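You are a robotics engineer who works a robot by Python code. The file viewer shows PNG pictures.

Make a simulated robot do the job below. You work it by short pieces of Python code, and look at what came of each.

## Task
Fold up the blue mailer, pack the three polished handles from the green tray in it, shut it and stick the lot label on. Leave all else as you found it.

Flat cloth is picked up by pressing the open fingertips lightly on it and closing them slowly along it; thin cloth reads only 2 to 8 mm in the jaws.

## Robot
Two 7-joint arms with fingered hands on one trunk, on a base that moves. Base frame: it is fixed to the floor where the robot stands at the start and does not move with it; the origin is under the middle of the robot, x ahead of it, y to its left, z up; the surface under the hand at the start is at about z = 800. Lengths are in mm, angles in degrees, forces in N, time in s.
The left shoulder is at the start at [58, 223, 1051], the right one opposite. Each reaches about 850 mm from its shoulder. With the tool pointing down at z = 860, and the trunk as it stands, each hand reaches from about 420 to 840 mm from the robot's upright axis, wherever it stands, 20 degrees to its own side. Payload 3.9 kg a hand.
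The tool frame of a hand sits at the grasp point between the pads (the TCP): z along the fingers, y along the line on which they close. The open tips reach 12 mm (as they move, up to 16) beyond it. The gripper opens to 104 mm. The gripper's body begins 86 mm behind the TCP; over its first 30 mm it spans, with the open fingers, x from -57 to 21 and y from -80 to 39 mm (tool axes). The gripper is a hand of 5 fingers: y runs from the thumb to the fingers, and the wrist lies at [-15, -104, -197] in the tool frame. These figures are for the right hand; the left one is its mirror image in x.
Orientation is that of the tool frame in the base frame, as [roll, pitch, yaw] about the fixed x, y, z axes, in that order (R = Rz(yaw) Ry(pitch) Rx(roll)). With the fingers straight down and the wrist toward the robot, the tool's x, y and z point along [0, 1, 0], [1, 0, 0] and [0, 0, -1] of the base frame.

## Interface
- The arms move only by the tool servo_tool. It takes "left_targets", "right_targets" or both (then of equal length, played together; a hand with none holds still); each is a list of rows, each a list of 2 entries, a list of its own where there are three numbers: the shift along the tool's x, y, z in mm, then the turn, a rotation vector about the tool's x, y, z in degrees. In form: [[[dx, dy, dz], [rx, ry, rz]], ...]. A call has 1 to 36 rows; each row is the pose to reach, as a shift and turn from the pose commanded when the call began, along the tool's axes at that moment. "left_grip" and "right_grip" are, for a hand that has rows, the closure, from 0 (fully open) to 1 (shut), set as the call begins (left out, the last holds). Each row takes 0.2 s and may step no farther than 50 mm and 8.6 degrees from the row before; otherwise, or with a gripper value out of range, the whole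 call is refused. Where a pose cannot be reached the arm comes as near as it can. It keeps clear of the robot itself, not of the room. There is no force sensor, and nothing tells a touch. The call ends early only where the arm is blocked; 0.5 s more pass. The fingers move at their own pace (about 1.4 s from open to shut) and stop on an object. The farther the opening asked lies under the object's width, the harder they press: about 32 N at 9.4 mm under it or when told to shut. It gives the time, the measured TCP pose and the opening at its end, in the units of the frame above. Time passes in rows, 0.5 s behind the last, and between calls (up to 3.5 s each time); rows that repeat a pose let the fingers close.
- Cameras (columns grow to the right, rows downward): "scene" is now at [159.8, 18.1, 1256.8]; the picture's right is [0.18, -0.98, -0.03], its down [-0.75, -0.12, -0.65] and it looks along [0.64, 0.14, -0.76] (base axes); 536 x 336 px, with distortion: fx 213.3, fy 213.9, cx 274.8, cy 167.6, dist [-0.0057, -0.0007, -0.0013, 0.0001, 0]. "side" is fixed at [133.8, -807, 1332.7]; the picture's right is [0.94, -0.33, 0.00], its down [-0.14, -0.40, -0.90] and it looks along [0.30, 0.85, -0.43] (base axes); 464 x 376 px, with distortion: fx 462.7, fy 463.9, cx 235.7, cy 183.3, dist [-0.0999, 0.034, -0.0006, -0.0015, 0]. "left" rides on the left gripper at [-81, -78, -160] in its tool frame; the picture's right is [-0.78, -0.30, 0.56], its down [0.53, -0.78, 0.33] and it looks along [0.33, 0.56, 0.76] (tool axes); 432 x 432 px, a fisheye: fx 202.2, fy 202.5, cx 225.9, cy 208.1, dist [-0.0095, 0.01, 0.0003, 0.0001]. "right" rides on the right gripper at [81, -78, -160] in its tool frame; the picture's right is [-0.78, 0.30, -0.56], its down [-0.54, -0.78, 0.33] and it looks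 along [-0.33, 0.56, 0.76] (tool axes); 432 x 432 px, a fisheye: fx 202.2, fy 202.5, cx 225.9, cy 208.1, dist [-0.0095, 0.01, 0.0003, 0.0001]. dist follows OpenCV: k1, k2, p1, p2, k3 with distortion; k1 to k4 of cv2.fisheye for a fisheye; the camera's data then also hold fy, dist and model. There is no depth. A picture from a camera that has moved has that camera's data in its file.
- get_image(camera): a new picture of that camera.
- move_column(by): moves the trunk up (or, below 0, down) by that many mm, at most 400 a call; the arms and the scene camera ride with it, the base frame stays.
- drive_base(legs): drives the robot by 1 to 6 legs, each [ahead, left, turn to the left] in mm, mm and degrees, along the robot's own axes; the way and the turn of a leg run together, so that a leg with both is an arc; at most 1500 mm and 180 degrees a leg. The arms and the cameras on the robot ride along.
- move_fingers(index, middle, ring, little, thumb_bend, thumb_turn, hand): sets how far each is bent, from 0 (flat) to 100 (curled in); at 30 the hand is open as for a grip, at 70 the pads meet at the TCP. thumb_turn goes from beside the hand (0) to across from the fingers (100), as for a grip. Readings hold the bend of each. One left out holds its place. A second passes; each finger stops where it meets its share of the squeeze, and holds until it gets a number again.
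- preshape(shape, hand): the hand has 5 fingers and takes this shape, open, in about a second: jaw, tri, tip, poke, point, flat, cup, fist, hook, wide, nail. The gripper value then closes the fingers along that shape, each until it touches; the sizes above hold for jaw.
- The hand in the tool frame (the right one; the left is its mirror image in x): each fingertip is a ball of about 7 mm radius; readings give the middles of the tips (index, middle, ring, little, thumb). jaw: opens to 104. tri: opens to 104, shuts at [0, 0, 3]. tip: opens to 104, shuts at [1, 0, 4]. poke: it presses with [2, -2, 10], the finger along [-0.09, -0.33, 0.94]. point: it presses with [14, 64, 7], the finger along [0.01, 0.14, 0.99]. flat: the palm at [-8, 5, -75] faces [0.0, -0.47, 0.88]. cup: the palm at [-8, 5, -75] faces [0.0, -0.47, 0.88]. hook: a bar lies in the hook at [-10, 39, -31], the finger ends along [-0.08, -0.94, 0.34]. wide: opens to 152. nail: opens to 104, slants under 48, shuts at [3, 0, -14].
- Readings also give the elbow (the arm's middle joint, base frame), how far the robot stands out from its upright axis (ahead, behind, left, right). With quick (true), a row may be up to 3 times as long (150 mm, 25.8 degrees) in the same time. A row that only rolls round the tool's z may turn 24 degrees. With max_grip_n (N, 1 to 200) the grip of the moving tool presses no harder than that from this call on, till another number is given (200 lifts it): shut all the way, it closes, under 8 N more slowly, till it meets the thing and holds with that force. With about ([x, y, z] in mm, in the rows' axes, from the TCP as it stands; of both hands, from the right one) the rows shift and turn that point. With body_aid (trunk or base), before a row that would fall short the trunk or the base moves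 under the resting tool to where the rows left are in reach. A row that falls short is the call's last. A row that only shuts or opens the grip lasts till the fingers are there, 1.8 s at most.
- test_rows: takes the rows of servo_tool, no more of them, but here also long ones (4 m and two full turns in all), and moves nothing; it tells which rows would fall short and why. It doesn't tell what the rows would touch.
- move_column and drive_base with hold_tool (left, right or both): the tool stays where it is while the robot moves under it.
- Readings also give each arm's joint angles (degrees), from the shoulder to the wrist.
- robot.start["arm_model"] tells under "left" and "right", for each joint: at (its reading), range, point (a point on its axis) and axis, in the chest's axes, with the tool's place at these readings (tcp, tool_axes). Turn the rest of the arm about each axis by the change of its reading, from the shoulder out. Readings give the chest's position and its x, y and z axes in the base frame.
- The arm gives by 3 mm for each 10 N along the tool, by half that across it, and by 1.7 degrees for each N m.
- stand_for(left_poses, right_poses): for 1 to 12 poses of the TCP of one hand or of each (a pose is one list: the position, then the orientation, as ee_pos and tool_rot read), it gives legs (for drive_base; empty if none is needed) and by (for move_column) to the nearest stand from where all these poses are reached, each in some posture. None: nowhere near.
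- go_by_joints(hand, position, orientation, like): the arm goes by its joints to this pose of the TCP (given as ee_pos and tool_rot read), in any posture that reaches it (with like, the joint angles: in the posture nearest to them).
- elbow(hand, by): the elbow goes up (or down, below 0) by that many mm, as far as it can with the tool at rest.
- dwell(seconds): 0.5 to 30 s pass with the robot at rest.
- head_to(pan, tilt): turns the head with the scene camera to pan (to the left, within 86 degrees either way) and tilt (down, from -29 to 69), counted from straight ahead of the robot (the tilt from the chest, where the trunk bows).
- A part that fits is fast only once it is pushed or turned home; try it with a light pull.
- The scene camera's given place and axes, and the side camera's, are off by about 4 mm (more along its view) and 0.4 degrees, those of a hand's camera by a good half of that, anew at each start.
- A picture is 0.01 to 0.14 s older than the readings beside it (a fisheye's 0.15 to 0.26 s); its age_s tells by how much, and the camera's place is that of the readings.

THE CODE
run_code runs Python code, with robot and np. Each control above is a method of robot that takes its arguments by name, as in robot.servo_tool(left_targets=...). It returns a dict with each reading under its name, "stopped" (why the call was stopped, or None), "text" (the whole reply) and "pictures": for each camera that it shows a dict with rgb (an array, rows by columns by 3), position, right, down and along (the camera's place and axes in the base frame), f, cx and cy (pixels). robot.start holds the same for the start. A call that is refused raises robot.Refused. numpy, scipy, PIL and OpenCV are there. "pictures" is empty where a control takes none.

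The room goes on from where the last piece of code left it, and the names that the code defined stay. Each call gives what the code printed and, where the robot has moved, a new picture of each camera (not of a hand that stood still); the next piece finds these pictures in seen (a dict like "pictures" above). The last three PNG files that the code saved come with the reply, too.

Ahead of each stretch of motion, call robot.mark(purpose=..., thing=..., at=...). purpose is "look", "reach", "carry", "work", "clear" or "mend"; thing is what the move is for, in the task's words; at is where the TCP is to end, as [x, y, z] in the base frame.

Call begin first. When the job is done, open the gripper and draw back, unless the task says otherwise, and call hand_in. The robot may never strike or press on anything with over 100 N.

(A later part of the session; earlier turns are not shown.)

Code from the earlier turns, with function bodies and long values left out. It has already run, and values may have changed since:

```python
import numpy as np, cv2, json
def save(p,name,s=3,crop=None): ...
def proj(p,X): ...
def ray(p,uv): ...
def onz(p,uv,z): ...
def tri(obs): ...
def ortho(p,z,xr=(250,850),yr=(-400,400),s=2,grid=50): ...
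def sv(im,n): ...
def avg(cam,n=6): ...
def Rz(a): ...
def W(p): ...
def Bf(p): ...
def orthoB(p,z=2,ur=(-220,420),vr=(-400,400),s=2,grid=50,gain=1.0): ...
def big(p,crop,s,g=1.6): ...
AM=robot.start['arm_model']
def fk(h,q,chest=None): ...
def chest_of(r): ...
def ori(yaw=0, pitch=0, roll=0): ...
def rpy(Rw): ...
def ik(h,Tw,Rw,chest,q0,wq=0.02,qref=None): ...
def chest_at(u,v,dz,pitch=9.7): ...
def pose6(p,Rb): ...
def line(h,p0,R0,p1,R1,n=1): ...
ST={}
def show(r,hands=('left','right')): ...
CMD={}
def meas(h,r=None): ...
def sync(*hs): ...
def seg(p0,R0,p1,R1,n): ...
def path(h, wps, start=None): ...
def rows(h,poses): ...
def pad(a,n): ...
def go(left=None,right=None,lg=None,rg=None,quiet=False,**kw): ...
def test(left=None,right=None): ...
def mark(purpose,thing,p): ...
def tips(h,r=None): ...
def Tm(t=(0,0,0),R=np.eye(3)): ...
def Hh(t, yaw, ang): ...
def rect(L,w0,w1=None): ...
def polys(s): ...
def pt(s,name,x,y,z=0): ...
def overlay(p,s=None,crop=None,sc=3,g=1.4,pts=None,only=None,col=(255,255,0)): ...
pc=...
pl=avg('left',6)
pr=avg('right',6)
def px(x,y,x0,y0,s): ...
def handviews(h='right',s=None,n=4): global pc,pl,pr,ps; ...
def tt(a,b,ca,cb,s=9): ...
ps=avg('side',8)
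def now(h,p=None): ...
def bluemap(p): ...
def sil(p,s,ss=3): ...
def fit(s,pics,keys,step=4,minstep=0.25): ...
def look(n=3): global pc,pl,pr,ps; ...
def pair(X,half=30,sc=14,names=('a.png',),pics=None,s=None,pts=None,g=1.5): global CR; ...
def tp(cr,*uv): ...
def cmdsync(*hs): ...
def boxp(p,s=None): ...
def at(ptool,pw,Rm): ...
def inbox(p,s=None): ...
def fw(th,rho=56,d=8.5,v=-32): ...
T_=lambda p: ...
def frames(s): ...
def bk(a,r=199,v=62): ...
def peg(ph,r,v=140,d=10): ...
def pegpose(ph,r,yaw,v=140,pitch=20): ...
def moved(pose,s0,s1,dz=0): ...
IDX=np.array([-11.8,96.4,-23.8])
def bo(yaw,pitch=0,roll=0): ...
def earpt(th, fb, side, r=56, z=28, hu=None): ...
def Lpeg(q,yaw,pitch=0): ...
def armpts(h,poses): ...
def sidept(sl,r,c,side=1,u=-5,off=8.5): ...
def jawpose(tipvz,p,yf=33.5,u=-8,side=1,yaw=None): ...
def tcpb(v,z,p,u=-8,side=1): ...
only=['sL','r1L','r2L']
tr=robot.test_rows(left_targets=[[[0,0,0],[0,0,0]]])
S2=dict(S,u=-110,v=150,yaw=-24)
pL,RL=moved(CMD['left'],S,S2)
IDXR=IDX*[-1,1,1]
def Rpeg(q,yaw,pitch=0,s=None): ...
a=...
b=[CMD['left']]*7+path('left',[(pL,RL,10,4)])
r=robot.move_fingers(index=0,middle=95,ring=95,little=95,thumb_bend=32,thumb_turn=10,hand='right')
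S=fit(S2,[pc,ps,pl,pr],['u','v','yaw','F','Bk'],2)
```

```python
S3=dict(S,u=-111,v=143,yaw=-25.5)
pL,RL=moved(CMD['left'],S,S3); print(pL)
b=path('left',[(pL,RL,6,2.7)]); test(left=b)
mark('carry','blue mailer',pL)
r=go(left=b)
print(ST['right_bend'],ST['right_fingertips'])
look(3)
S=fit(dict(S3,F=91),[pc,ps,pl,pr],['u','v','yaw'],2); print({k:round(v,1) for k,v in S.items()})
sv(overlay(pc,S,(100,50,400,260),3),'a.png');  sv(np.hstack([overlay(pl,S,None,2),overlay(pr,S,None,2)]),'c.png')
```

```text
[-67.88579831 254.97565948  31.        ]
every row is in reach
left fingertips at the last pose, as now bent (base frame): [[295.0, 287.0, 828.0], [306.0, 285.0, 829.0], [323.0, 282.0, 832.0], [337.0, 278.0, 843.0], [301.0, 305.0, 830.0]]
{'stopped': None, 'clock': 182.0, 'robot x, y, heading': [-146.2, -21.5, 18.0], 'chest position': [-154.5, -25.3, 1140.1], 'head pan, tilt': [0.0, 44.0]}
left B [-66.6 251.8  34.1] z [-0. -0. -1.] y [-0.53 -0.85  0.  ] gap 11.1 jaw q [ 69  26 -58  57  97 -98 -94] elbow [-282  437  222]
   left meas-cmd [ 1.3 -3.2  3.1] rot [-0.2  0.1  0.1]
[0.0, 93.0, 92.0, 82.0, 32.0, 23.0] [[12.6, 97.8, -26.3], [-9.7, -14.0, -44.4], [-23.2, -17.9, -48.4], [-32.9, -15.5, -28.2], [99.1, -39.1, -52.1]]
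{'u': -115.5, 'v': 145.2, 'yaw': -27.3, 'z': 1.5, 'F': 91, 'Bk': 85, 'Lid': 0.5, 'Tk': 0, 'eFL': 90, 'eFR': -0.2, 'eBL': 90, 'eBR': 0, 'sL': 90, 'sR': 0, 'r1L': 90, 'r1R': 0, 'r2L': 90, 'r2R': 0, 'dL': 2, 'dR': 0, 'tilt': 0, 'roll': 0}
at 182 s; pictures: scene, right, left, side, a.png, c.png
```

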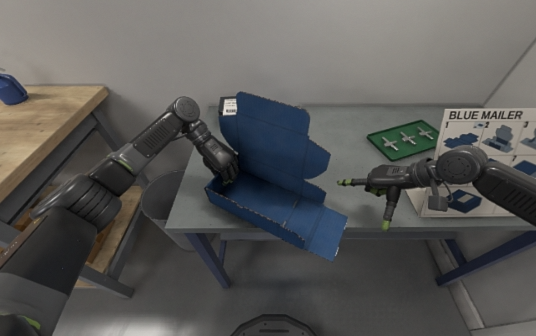

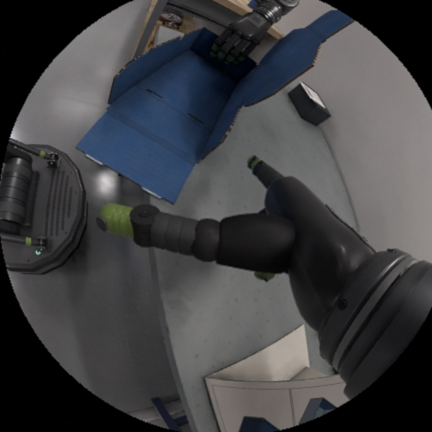

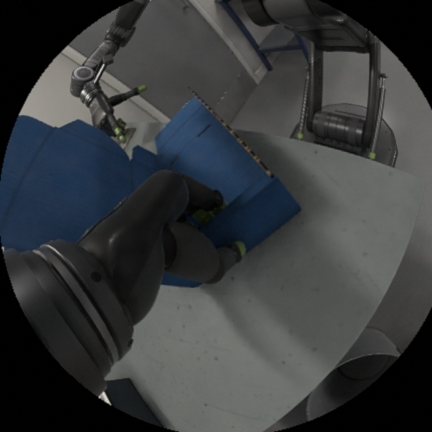

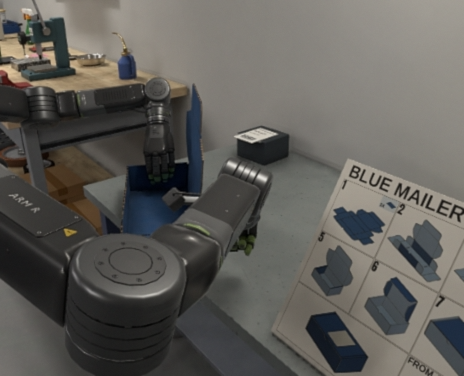

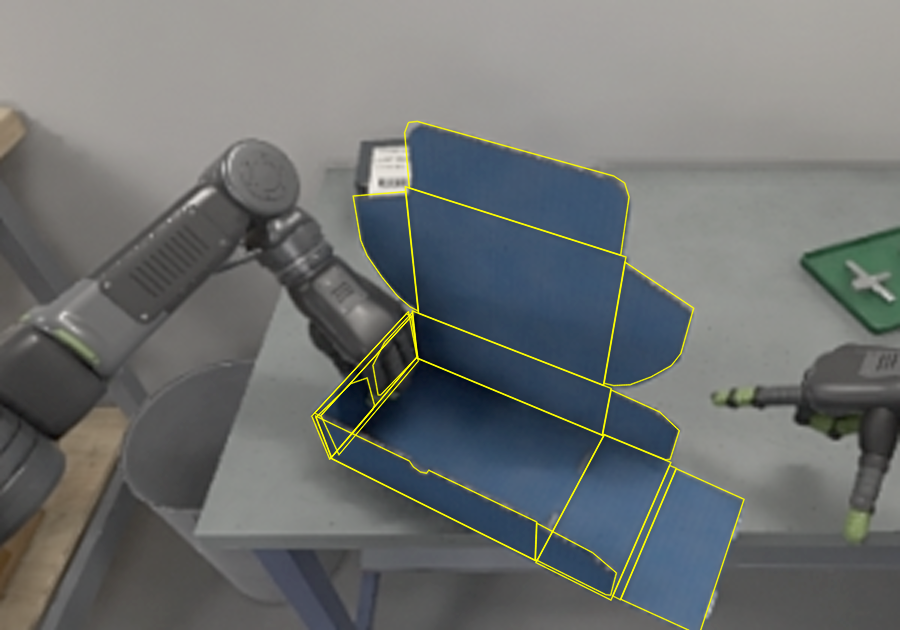

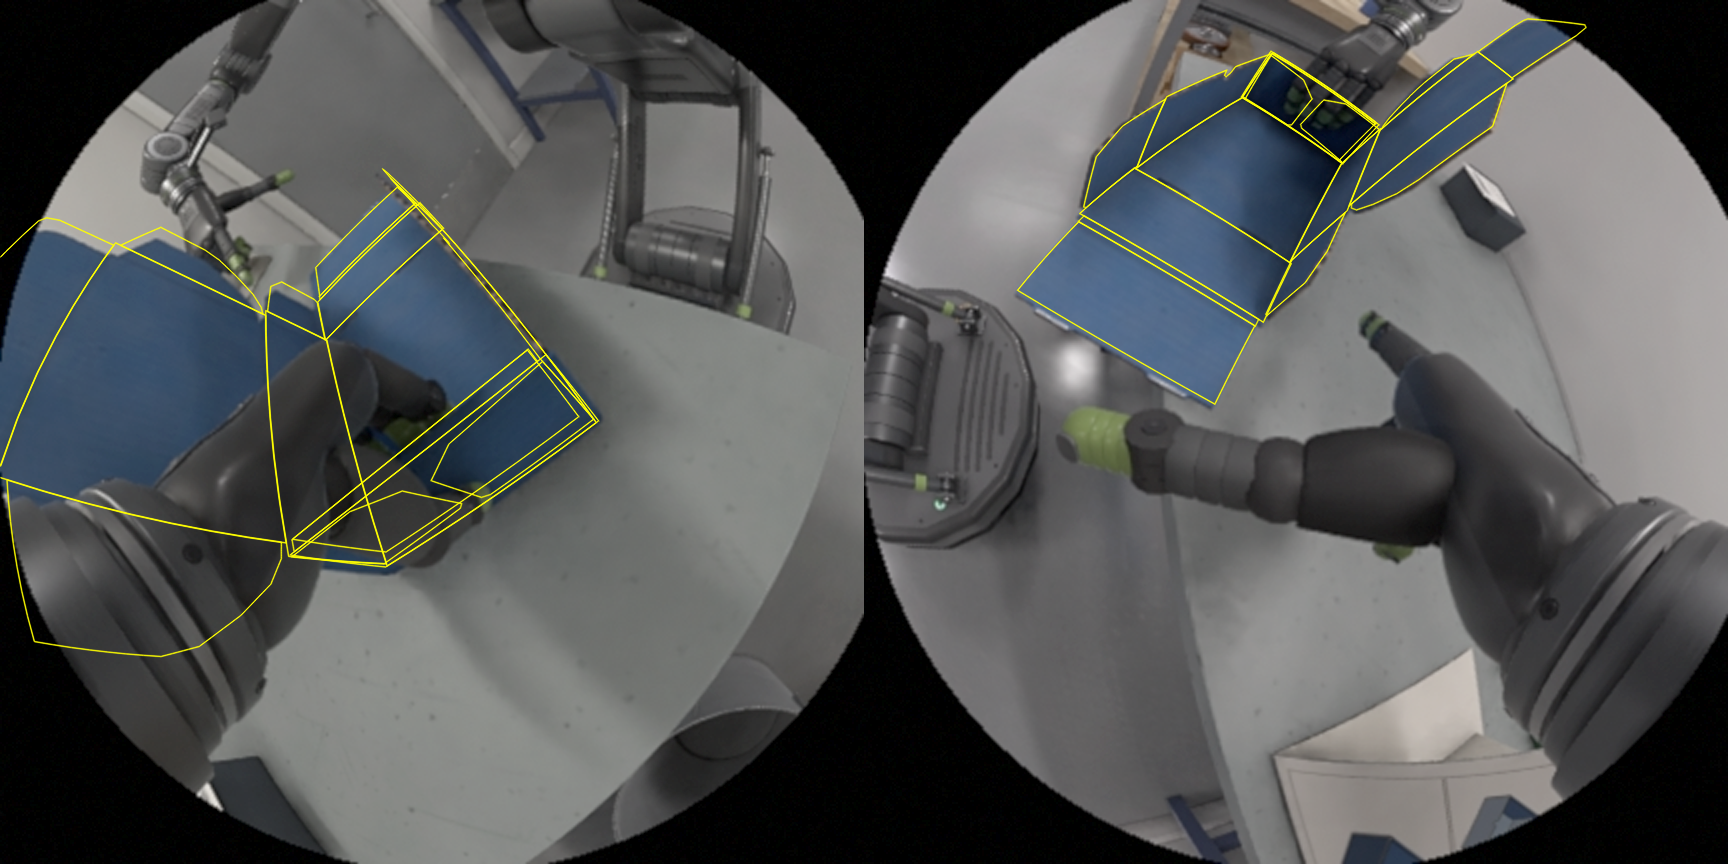

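```python
qL=inbox(CMD['left'][0]); print(qL)
mark('clear','blue mailer (left wall)',boxp([qL[0],qL[1],60]))
r=go(left=[CMD['left']]*2+path('left',[(boxp([qL[0],qL[1]-4,58]),None,14)]),lg=0.3)
look(4)
S=fit(dict(S,F=91),[pc,ps,pl,pr],['u','v','yaw'],2); print({k:round(v,1) for k,v in S.items()})
print(ST['right_bend'],ST['right_fingertips'])
sv(overlay(ps,None,(100,130,220,240),8,2.0),'a.png'); sv(overlay(pr,None,(170,10,290,120),8,2.2),'b.png');  sv(np.hstack([overlay(pl,S,None,2),overlay(pr,S,None,2)]),'c.png')
```

```text
[ -8.0148247  119.34234427  31.        ]
{'stopped': None, 'clock': 185.3, 'robot x, y, heading': [-146.2, -21.6, 18.0], 'chest position': [-155.9, -24.0, 1139.1], 'head pan, tilt': [0.0, 44.0]}
left B [-67.  250.6  59.3] z [-0. -0. -1.] y [-0.53 -0.85  0.  ] gap 70.4 jaw q [  70   26  -56   59   98 -100  -92] elbow [-283  440  229]
   left meas-cmd [ 2.8 -0.8  1.3] rot [-0.1  0.2  0.1]
{'u': -113.5, 'v': 145.2, 'yaw': -27.3, 'z': 1.5, 'F': 91, 'Bk': 85, 'Lid': 0.5, 'Tk': 0, 'eFL': 90, 'eFR': -0.2, 'eBL': 90, 'eBR': 0, 'sL': 90, 'sR': 0, 'r1L': 90, 'r1R': 0, 'r2L': 90, 'r2R': 0, 'dL': 2, 'dR': 0, 'tilt': 0, 'roll': 0}
[0.0, 95.0, 95.0, 95.0, 36.0, 11.0] [[12.6, 97.8, -26.3], [-9.3, -12.5, -49.4], [-24.7, -14.0, -53.9], [-33.5, -14.6, -59.3], [103.9, -33.0, -65.2]]
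at 185 s; pictures: scene, left, side, a.png, b.png, c.png
```

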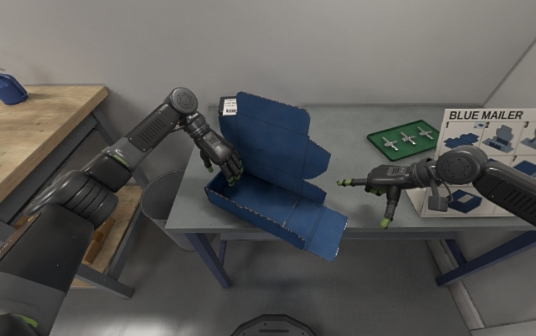

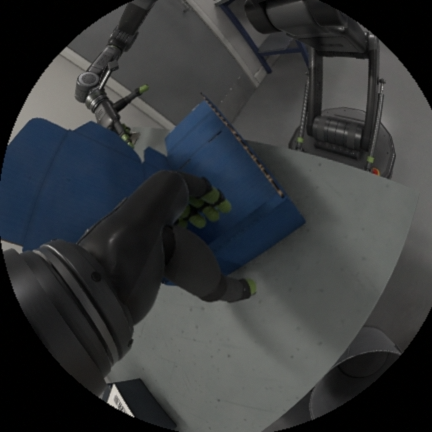

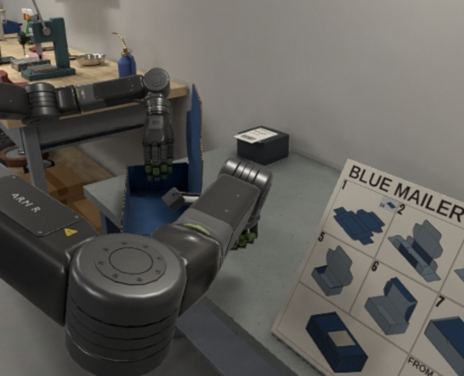

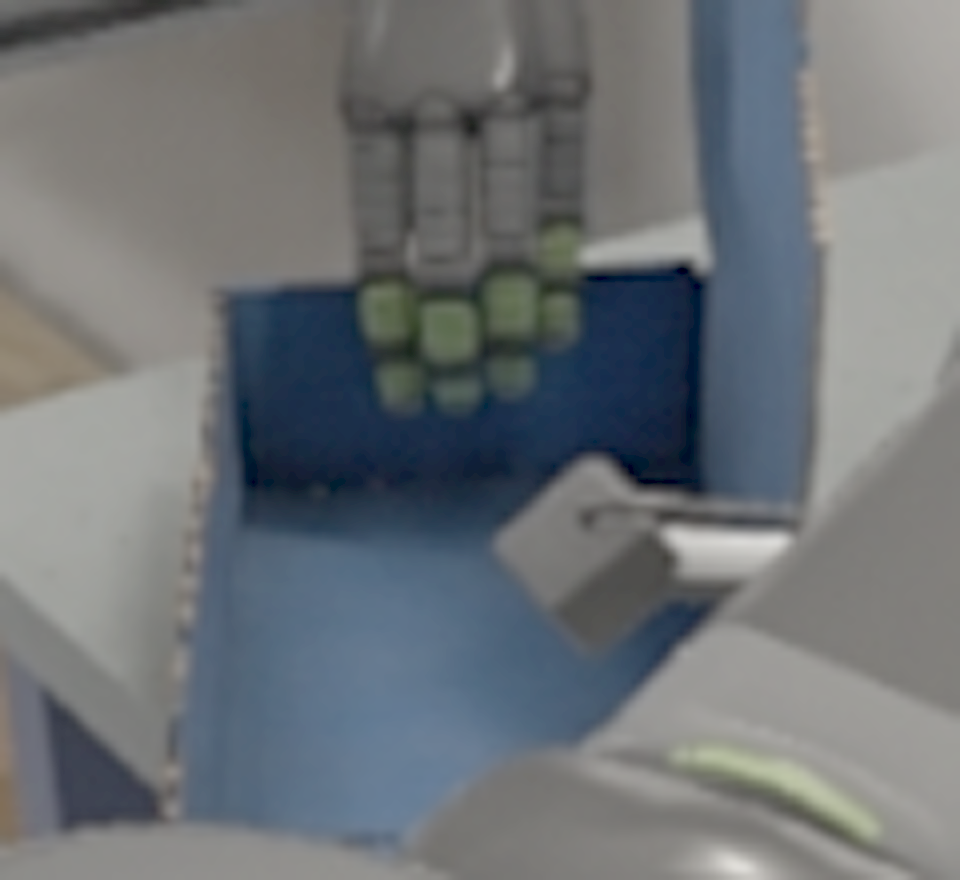

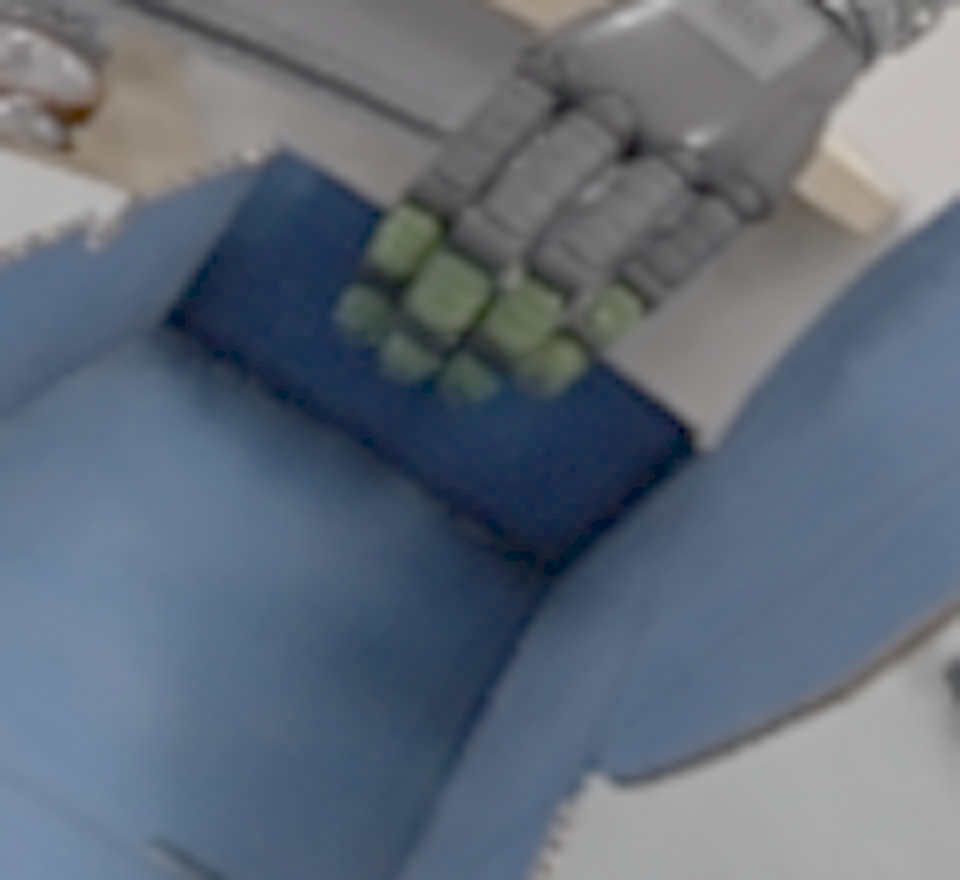

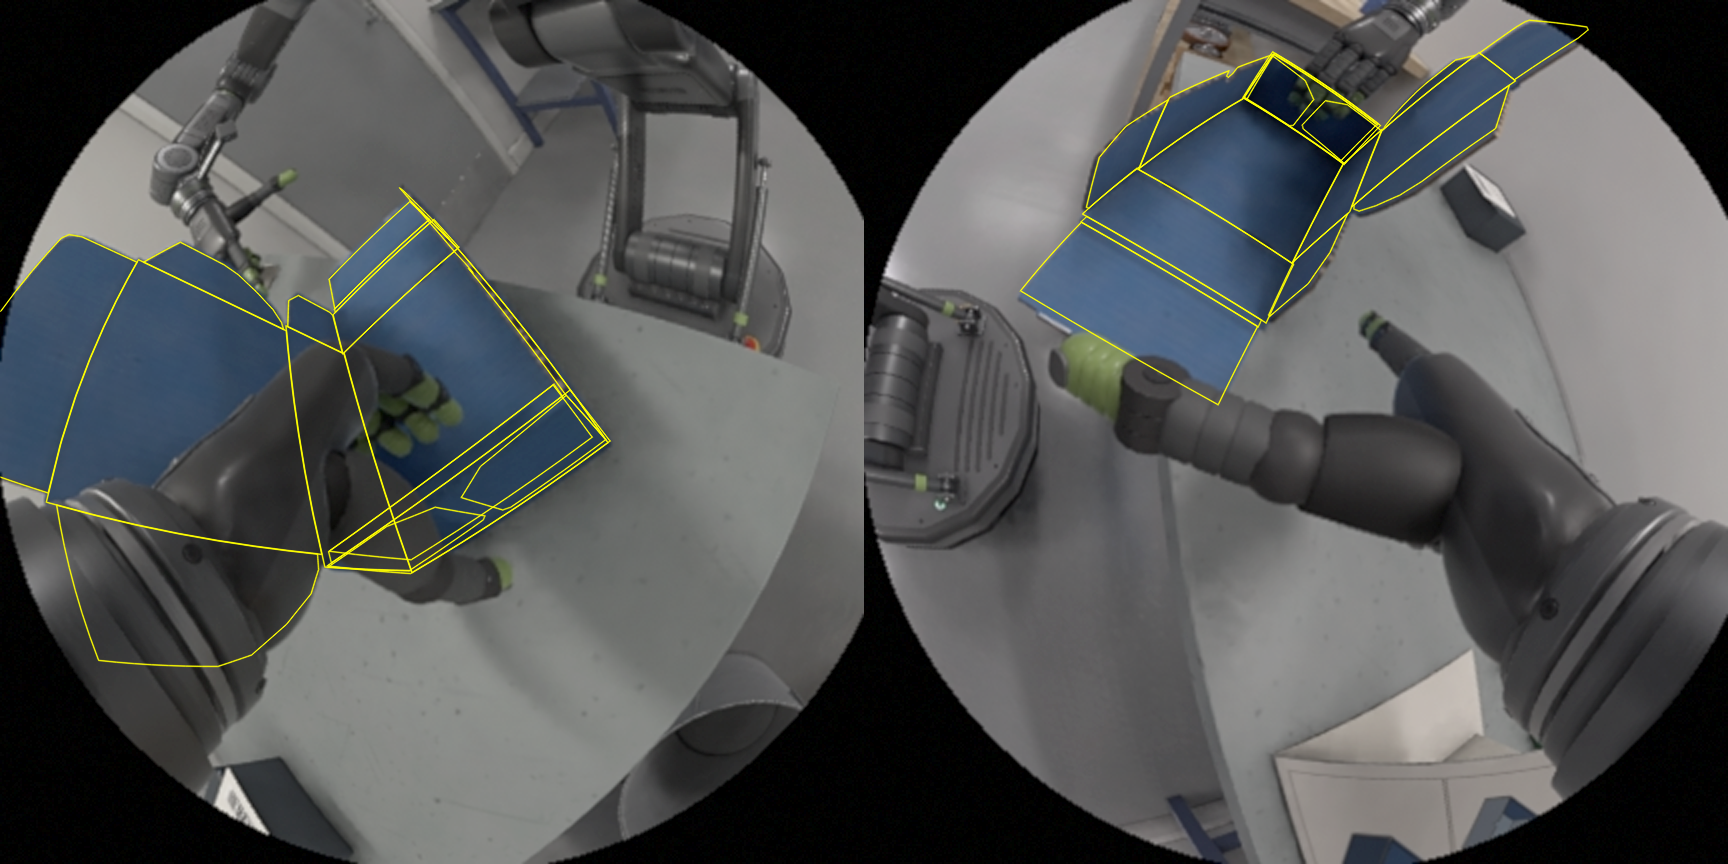

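```python
S.update(u=-114,v=144.3,yaw=-27.3,F=91,Bk=86)
IDXR=np.array([12.6,97.8,-26.3])
b=path('left',[(boxp([-8,108,93]),bo(-90),20),(boxp([-10,45,93]),bo(-82),25),(boxp([-10,38,60]),None,20),(boxp([-10,38,24]),None,18),(boxp([-10,38,8]),None,8)])
a=path('right',[(*Rpeg([104,-190,45],82),14),(*Rpeg([98,-171,28],80),9)])
a=[CMD['right']]*(len(b)-len(a)-1)+a
e=[Rpeg(earpt(th,1,-1,hu=78),np.interp(th,[0,60,130],[80,78,69])) for th in list(range(0,121,12))+[129]]
test(left=b,right=a+e); print(len(a),len(b))
mark('reach','blue mailer (floor and right ear)',b[-1][0])
r=go(left=b,right=a,lg=0.25)
look(3)
S=fit(S,[pc,ps,pl,pr],['u','v','yaw'],1); print({k:round(v,1) for k,v in S.items()})
print(np.round(inbox(tips('left')),0).tolist()); print(np.round(inbox(tips('right')),0).tolist())
sv(overlay(pc,S,(100,50,400,260),3),'a.png'); sv(np.hstack([overlay(pl,S,None,2),overlay(pr,S,None,2)]),'c.png')
```

```text
every row is in reach
left fingertips at the last pose, as now bent (base frame): [[278.0, 174.0, 804.0], [295.0, 175.0, 804.0], [312.0, 174.0, 808.0], [326.0, 172.0, 822.0], [287.0, 262.0, 805.0]]
right fingertips at the last pose, as now bent (base frame): [[304.0, 90.0, 827.0], [266.0, -16.0, 850.0], [278.0, -25.0, 855.0], [287.0, -30.0, 860.0], [158.0, 24.0, 867.0]]
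10 11
{'stopped': None, 'clock': 187.9, 'robot x, y, heading': [-146.2, -21.6, 18.0], 'chest position': [-155.5, -25.3, 1139.6], 'head pan, tilt': [0.0, 44.0]}
left B [-105.3  180.8   13.5] z [ 0.   -0.01 -1.  ] y [-0.33 -0.94  0.01] gap 76.1 jaw q [ 62  28 -58  76  94 -84 -72] elbow [-307  451  189]
right B [-154.5 -139.     1.4] z [ 0. -0. -1.] y [0.61 0.8  0.  ] gap 150.7 fingers q [ 56  66 -70 111  77 -45 -11] elbow [-430 -427  249]
   left meas-cmd [ 0.2 -1.9  5.5] rot [-0.6 -0.2 -0. ]
   right meas-cmd [ 0.1 -1.  -0.3] rot [-0.  -0.2  0. ]
{'u': -113.8, 'v': 147.3, 'yaw': -27.1, 'z': 1.5, 'F': 91, 'Bk': 86, 'Lid': 0.5, 'Tk': 0, 'eFL': 90, 'eFR': -0.2, 'eBL': 90, 'eBR': 0, 'sL': 90, 'sR': 0, 'r1L': 90, 'r1R': 0, 'r2L': 90, 'r2R': 0, 'dL': 2, 'dR': 0, 'tilt': 0, 'roll': 0}
[[-7.0, -12.0, 10.0], [9.0, -10.0, 10.0], [27.0, -8.0, 14.0], [40.0, -6.0, 29.0], [-14.0, 80.0, 10.0]]
[[99.0, -175.0, 28.0], [101.0, -287.0, 51.0], [116.0, -292.0, 55.0], [125.0, -294.0, 61.0], [-14.0, -288.0, 66.0]]
at 188 s; pictures: scene, right, left, side, a.png, c.png
```

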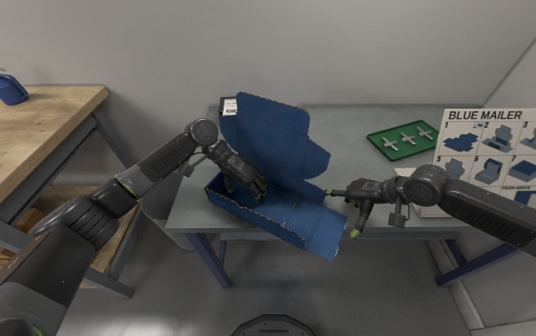

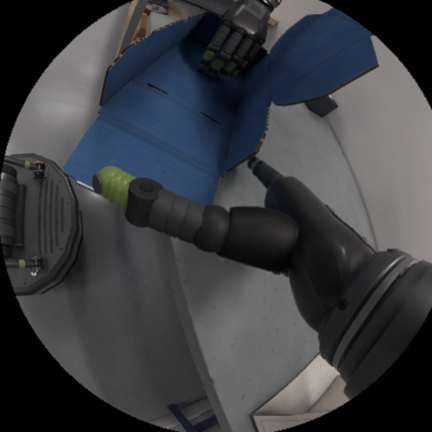

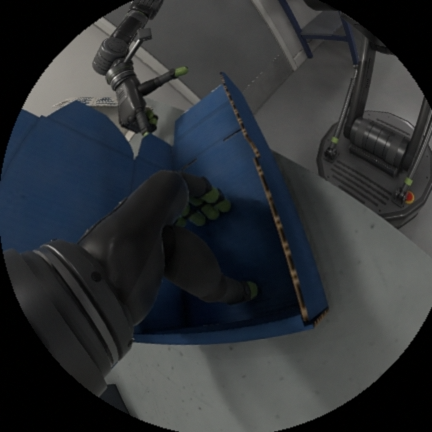

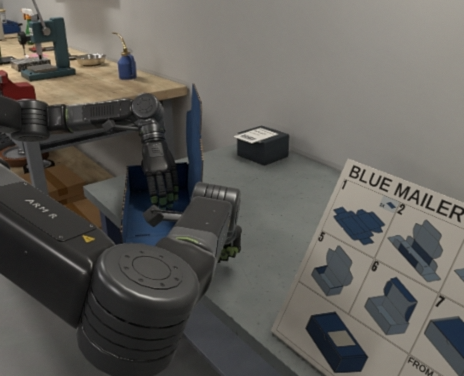

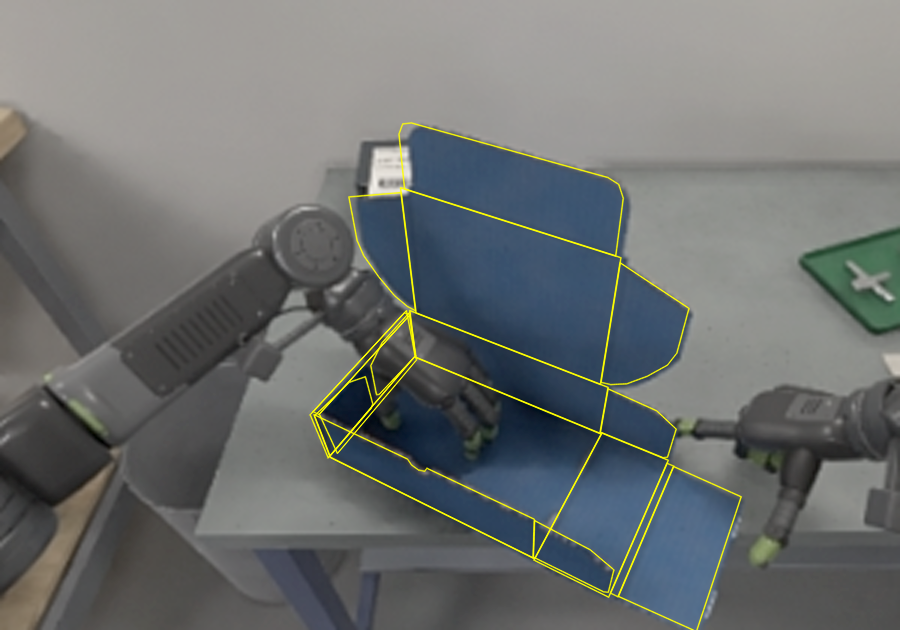

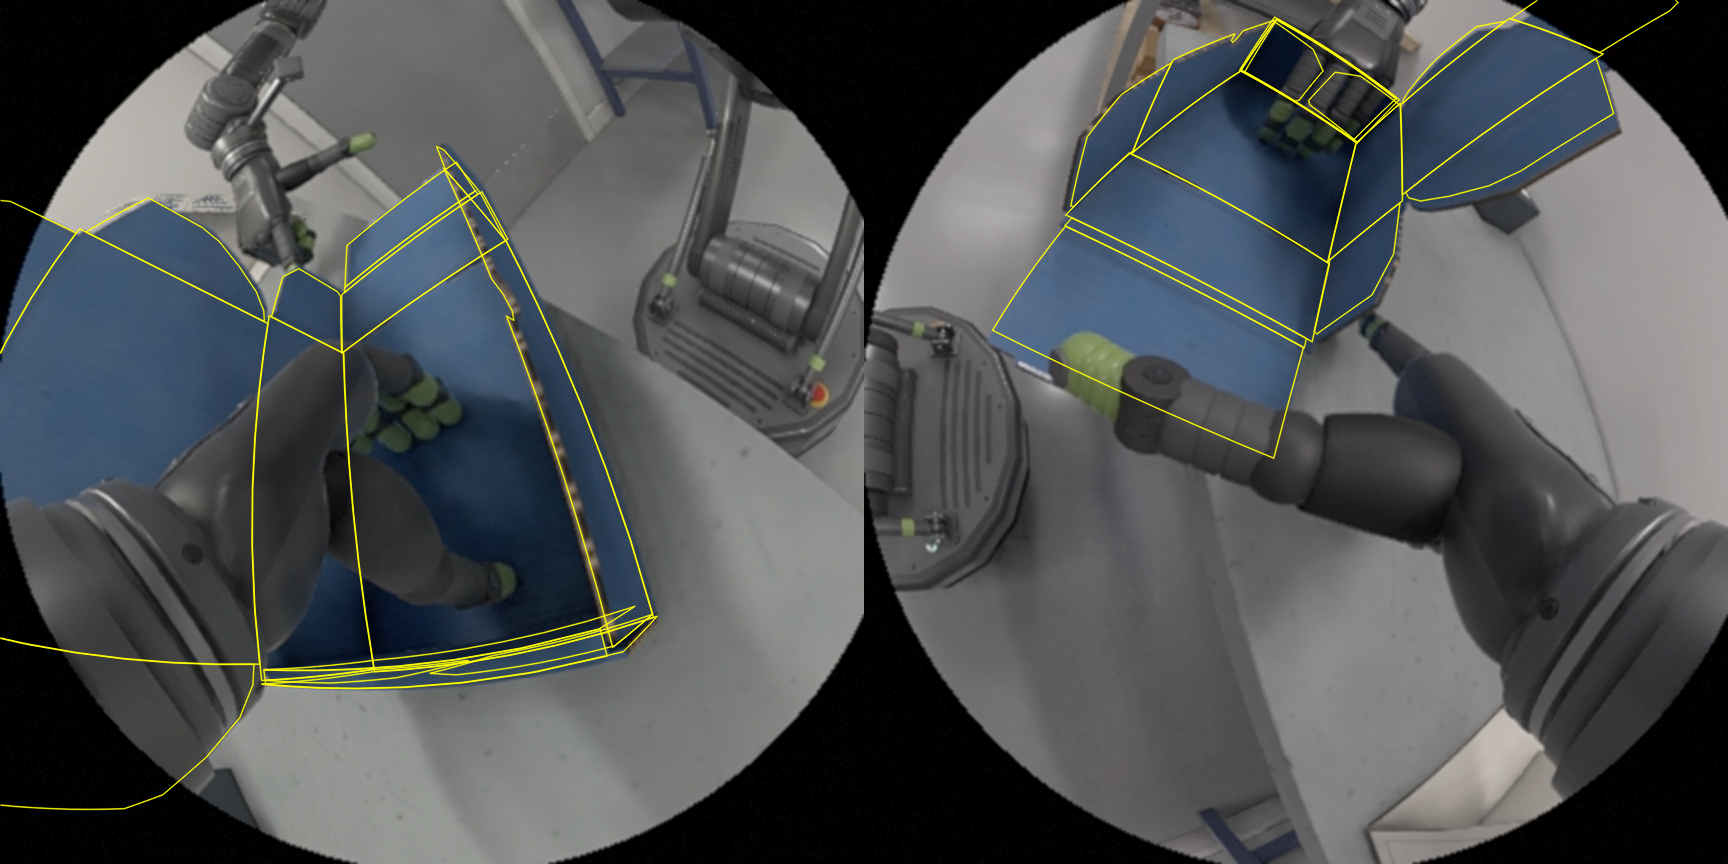

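```python
S=fit(dict(S,v=143.5),[pc,pr],['u','v','yaw'],1); print({k:round(v,1) for k,v in S.items() if k in('u','v','yaw')})
e=[Rpeg(earpt(th,1,-1,hu=78),np.interp(th,[0,60,130],[80,78,69])) for th in list(range(0,121,12))+[129]]
mark('work','blue mailer (back-right ear)',e[-1][0])
r=go(right=e+[e[-1]],quiet=True); print(np.round(inbox(tips('right')),0)[0])
pe=robot.get_image(camera='right')['pictures']['right']
b=[Rpeg(earpt(th,1,-1,hu=78),y) for th,y in[(110,71),(90,74),(70,78)]]
b+=path('right',[(*Rpeg([5,-185,30],84),30),(*Rpeg([-40,-207,30],90),30),(*Rpeg([-90,-207,30],97),30),(*Rpeg([-103,-190,28],98),20),(*Rpeg([-100,-171,28],98),20)],start=b[-1])
e=[Rpeg(earpt(th,-1,-1,hu=-75.5),np.interp(th,[0,60,130],[98,94,92])) for th in list(range(0,121,12))+[130]]
test(right=b+e)
mark('reach','blue mailer (front-right ear)',b[-1][0])
r=go(right=b)
look(3); S['eBR']=86
print(np.round(inbox(tips('right')),0).tolist())
sv(overlay(pc,S,(100,50,400,260),3),'a.png'); sv(overlay(pe,dict(S,eBR=128),None,2),'b.png'); sv(np.hstack([overlay(pl,S,None,2),overlay(pr,S,None,2)]),'c.png')
```

```text
{'u': -114.5, 'v': 141.2, 'yaw': -27.4}
[ 34. -92.  25.]
every row is in reach
right fingertips at the last pose, as now bent (base frame): [[249.0, 88.0, 818.0], [255.0, -14.0, 850.0], [269.0, -18.0, 855.0], [279.0, -20.0, 860.0], [140.0, -20.0, 867.0]]
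{'stopped': None, 'clock': 194.8, 'robot x, y, heading': [-146.2, -21.6, 18.0], 'chest position': [-155.9, -25.3, 1139.5], 'head pan, tilt': [0.0, 44.0]}
right B [-301.5  -59.1    1.4] z [ 0.  0. -1.] y [0.34 0.94 0.  ] gap 149.1 fingers q [ 49  68 -74 136  62 -46  -3] elbow [-452 -432  240]
   right meas-cmd [ 1.3  1.7 -0.3] rot [ 0.1 -0.1 -0.3]
[[-98.0, -170.0, 27.0], [-63.0, -275.0, 51.0], [-47.0, -275.0, 55.0], [-39.0, -274.0, 61.0], [-172.0, -311.0, 66.0]]
at 195 s; pictures: scene, right, side, a.png, b.png, c.png
```

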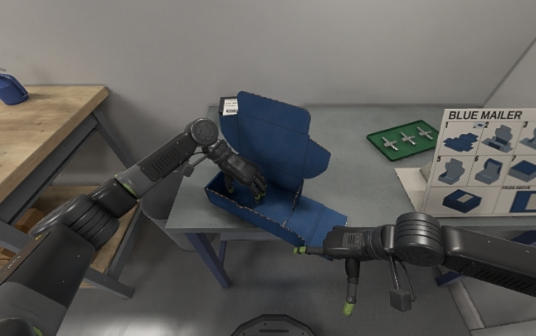

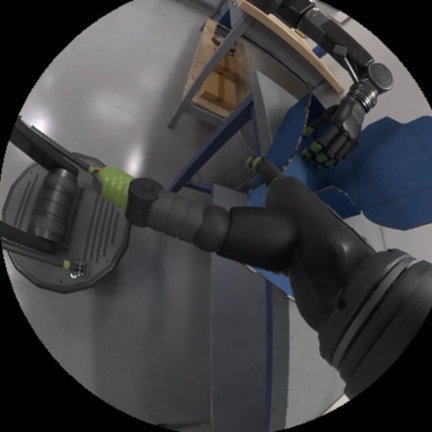

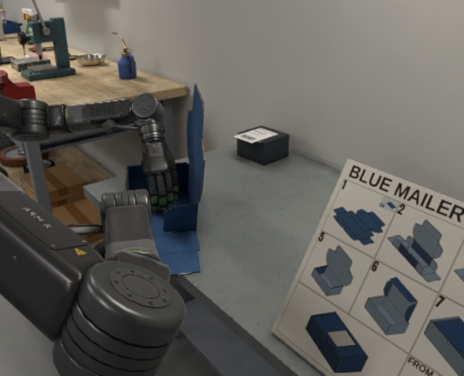

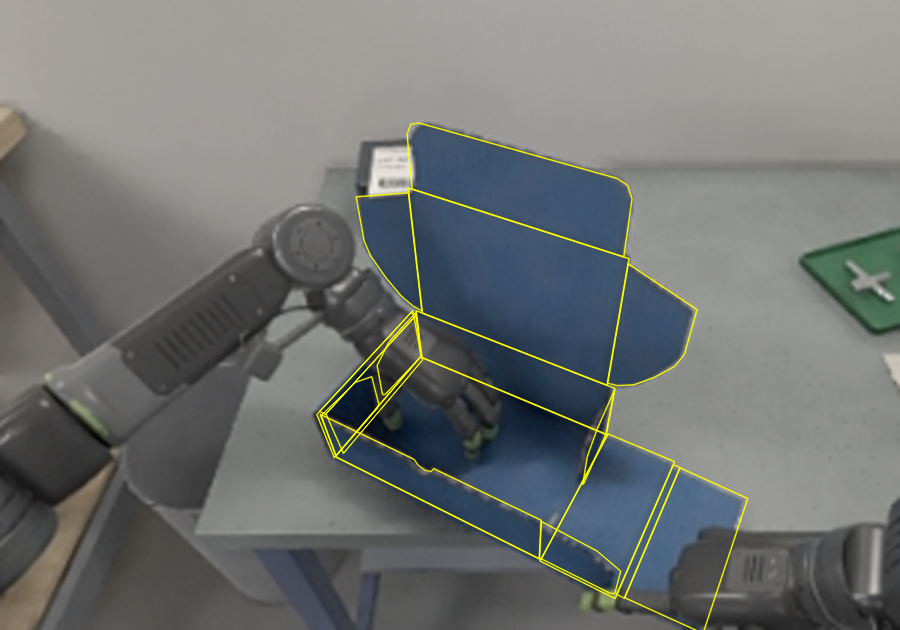

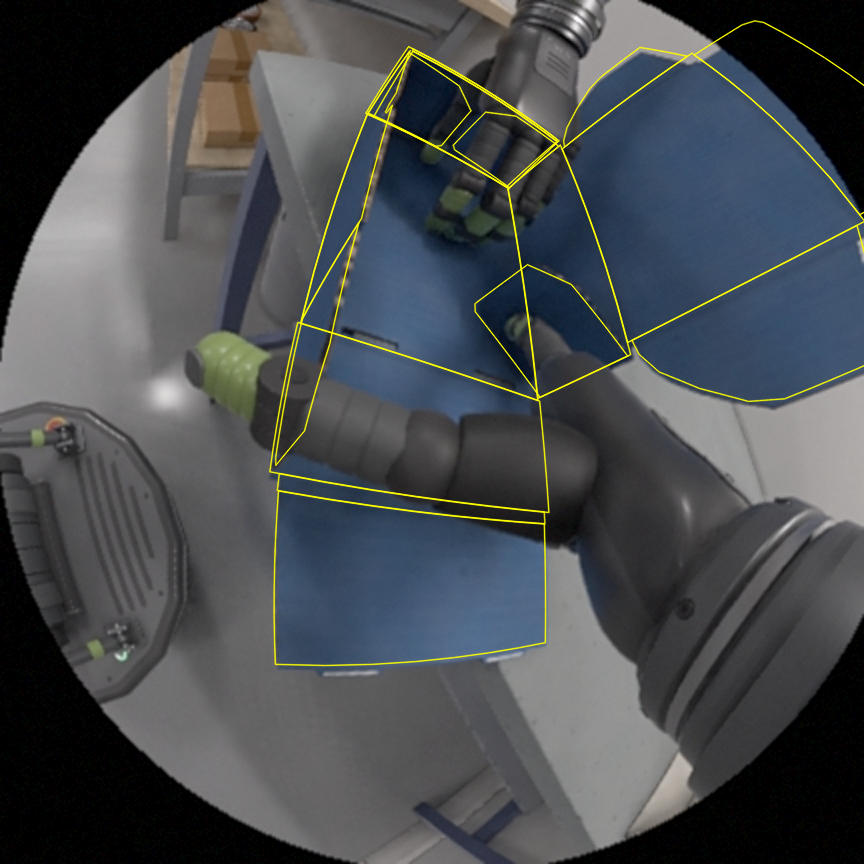

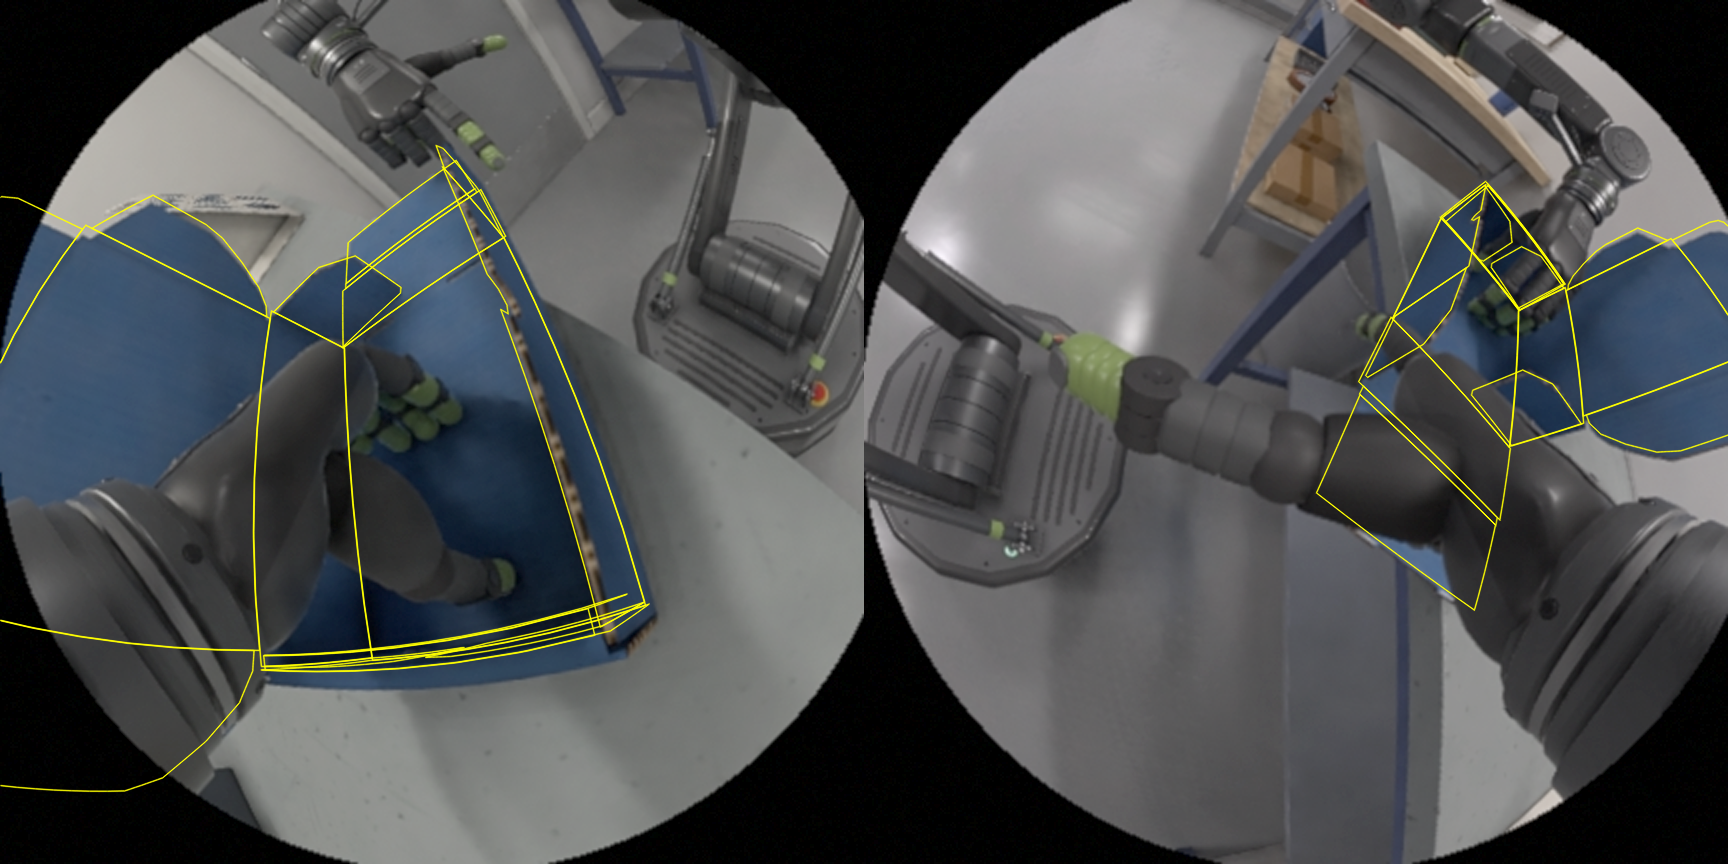

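```python
S.update(v=142)
e=[Rpeg(earpt(th,-1,-1,hu=-75.5),np.interp(th,[0,60,130],[98,94,92])) for th in list(range(0,121,12))+[129]]
b=[Rpeg(earpt(th,-1,-1,hu=-75.5),y) for th,y in[(110,90),(90,87),(70,84)]]
b+=path('right',[(*Rpeg([-15,-235,32],74,0),35),(*Rpeg([-10,-286,20],68,12),25),(*Rpeg([-10,-286,-19],68,25),20),(*Rpeg([-10,-248,-19],68,25),20)],start=b[-1])
test(right=e+b)
mark('work','blue mailer (front-right ear)',e[-1][0])
r=go(right=e+[e[-1]],quiet=True); print(np.round(inbox(tips('right')),0)[0])
pe=robot.get_image(camera='left')['pictures']['left']
mark('reach','blue mailer (right side panel)',b[-1][0])
r=go(right=b)
look(3); S['eFR']=86
print(np.round(inbox(tips('right')),0).tolist())
sv(overlay(pc,S,(100,50,400,260),3),'a.png'); sv(overlay(pe,dict(S,eFR=128),None,2),'b.png'); sv(np.hstack([overlay(pl,S,None,2),overlay(pr,S,None,2)]),'c.png')
```

```text
every row is in reach
right fingertips at the last pose, as now bent (base frame): [[237.0, -67.0, 779.0], [198.0, -170.0, 755.0], [208.0, -181.0, 759.0], [216.0, -188.0, 763.0], [88.0, -132.0, 761.0]]
[-33. -98.  15.]
{'stopped': None, 'clock': 201.3, 'robot x, y, heading': [-146.2, -21.6, 18.0], 'chest position': [-156.0, -25.6, 1139.4], 'head pan, tilt': [0.0, 44.0]}
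right B [-288.7 -134.   -84.2] z [ 0.32  0.27 -0.91] y [0.69 0.59 0.42] gap 150.1 fingers q [  40   78 -100  122  -77  -26  128] elbow [-507 -456  263]
   right meas-cmd [-0.3 -0.5 -0. ] rot [-0.3  0.2 -0.1]
[[-9.0, -248.0, -20.0], [-31.0, -358.0, -45.0], [-18.0, -367.0, -41.0], [-11.0, -373.0, -36.0], [-145.0, -339.0, -39.0]]
at 201 s; pictures: scene, right, side, a.png, b.png, c.png
```

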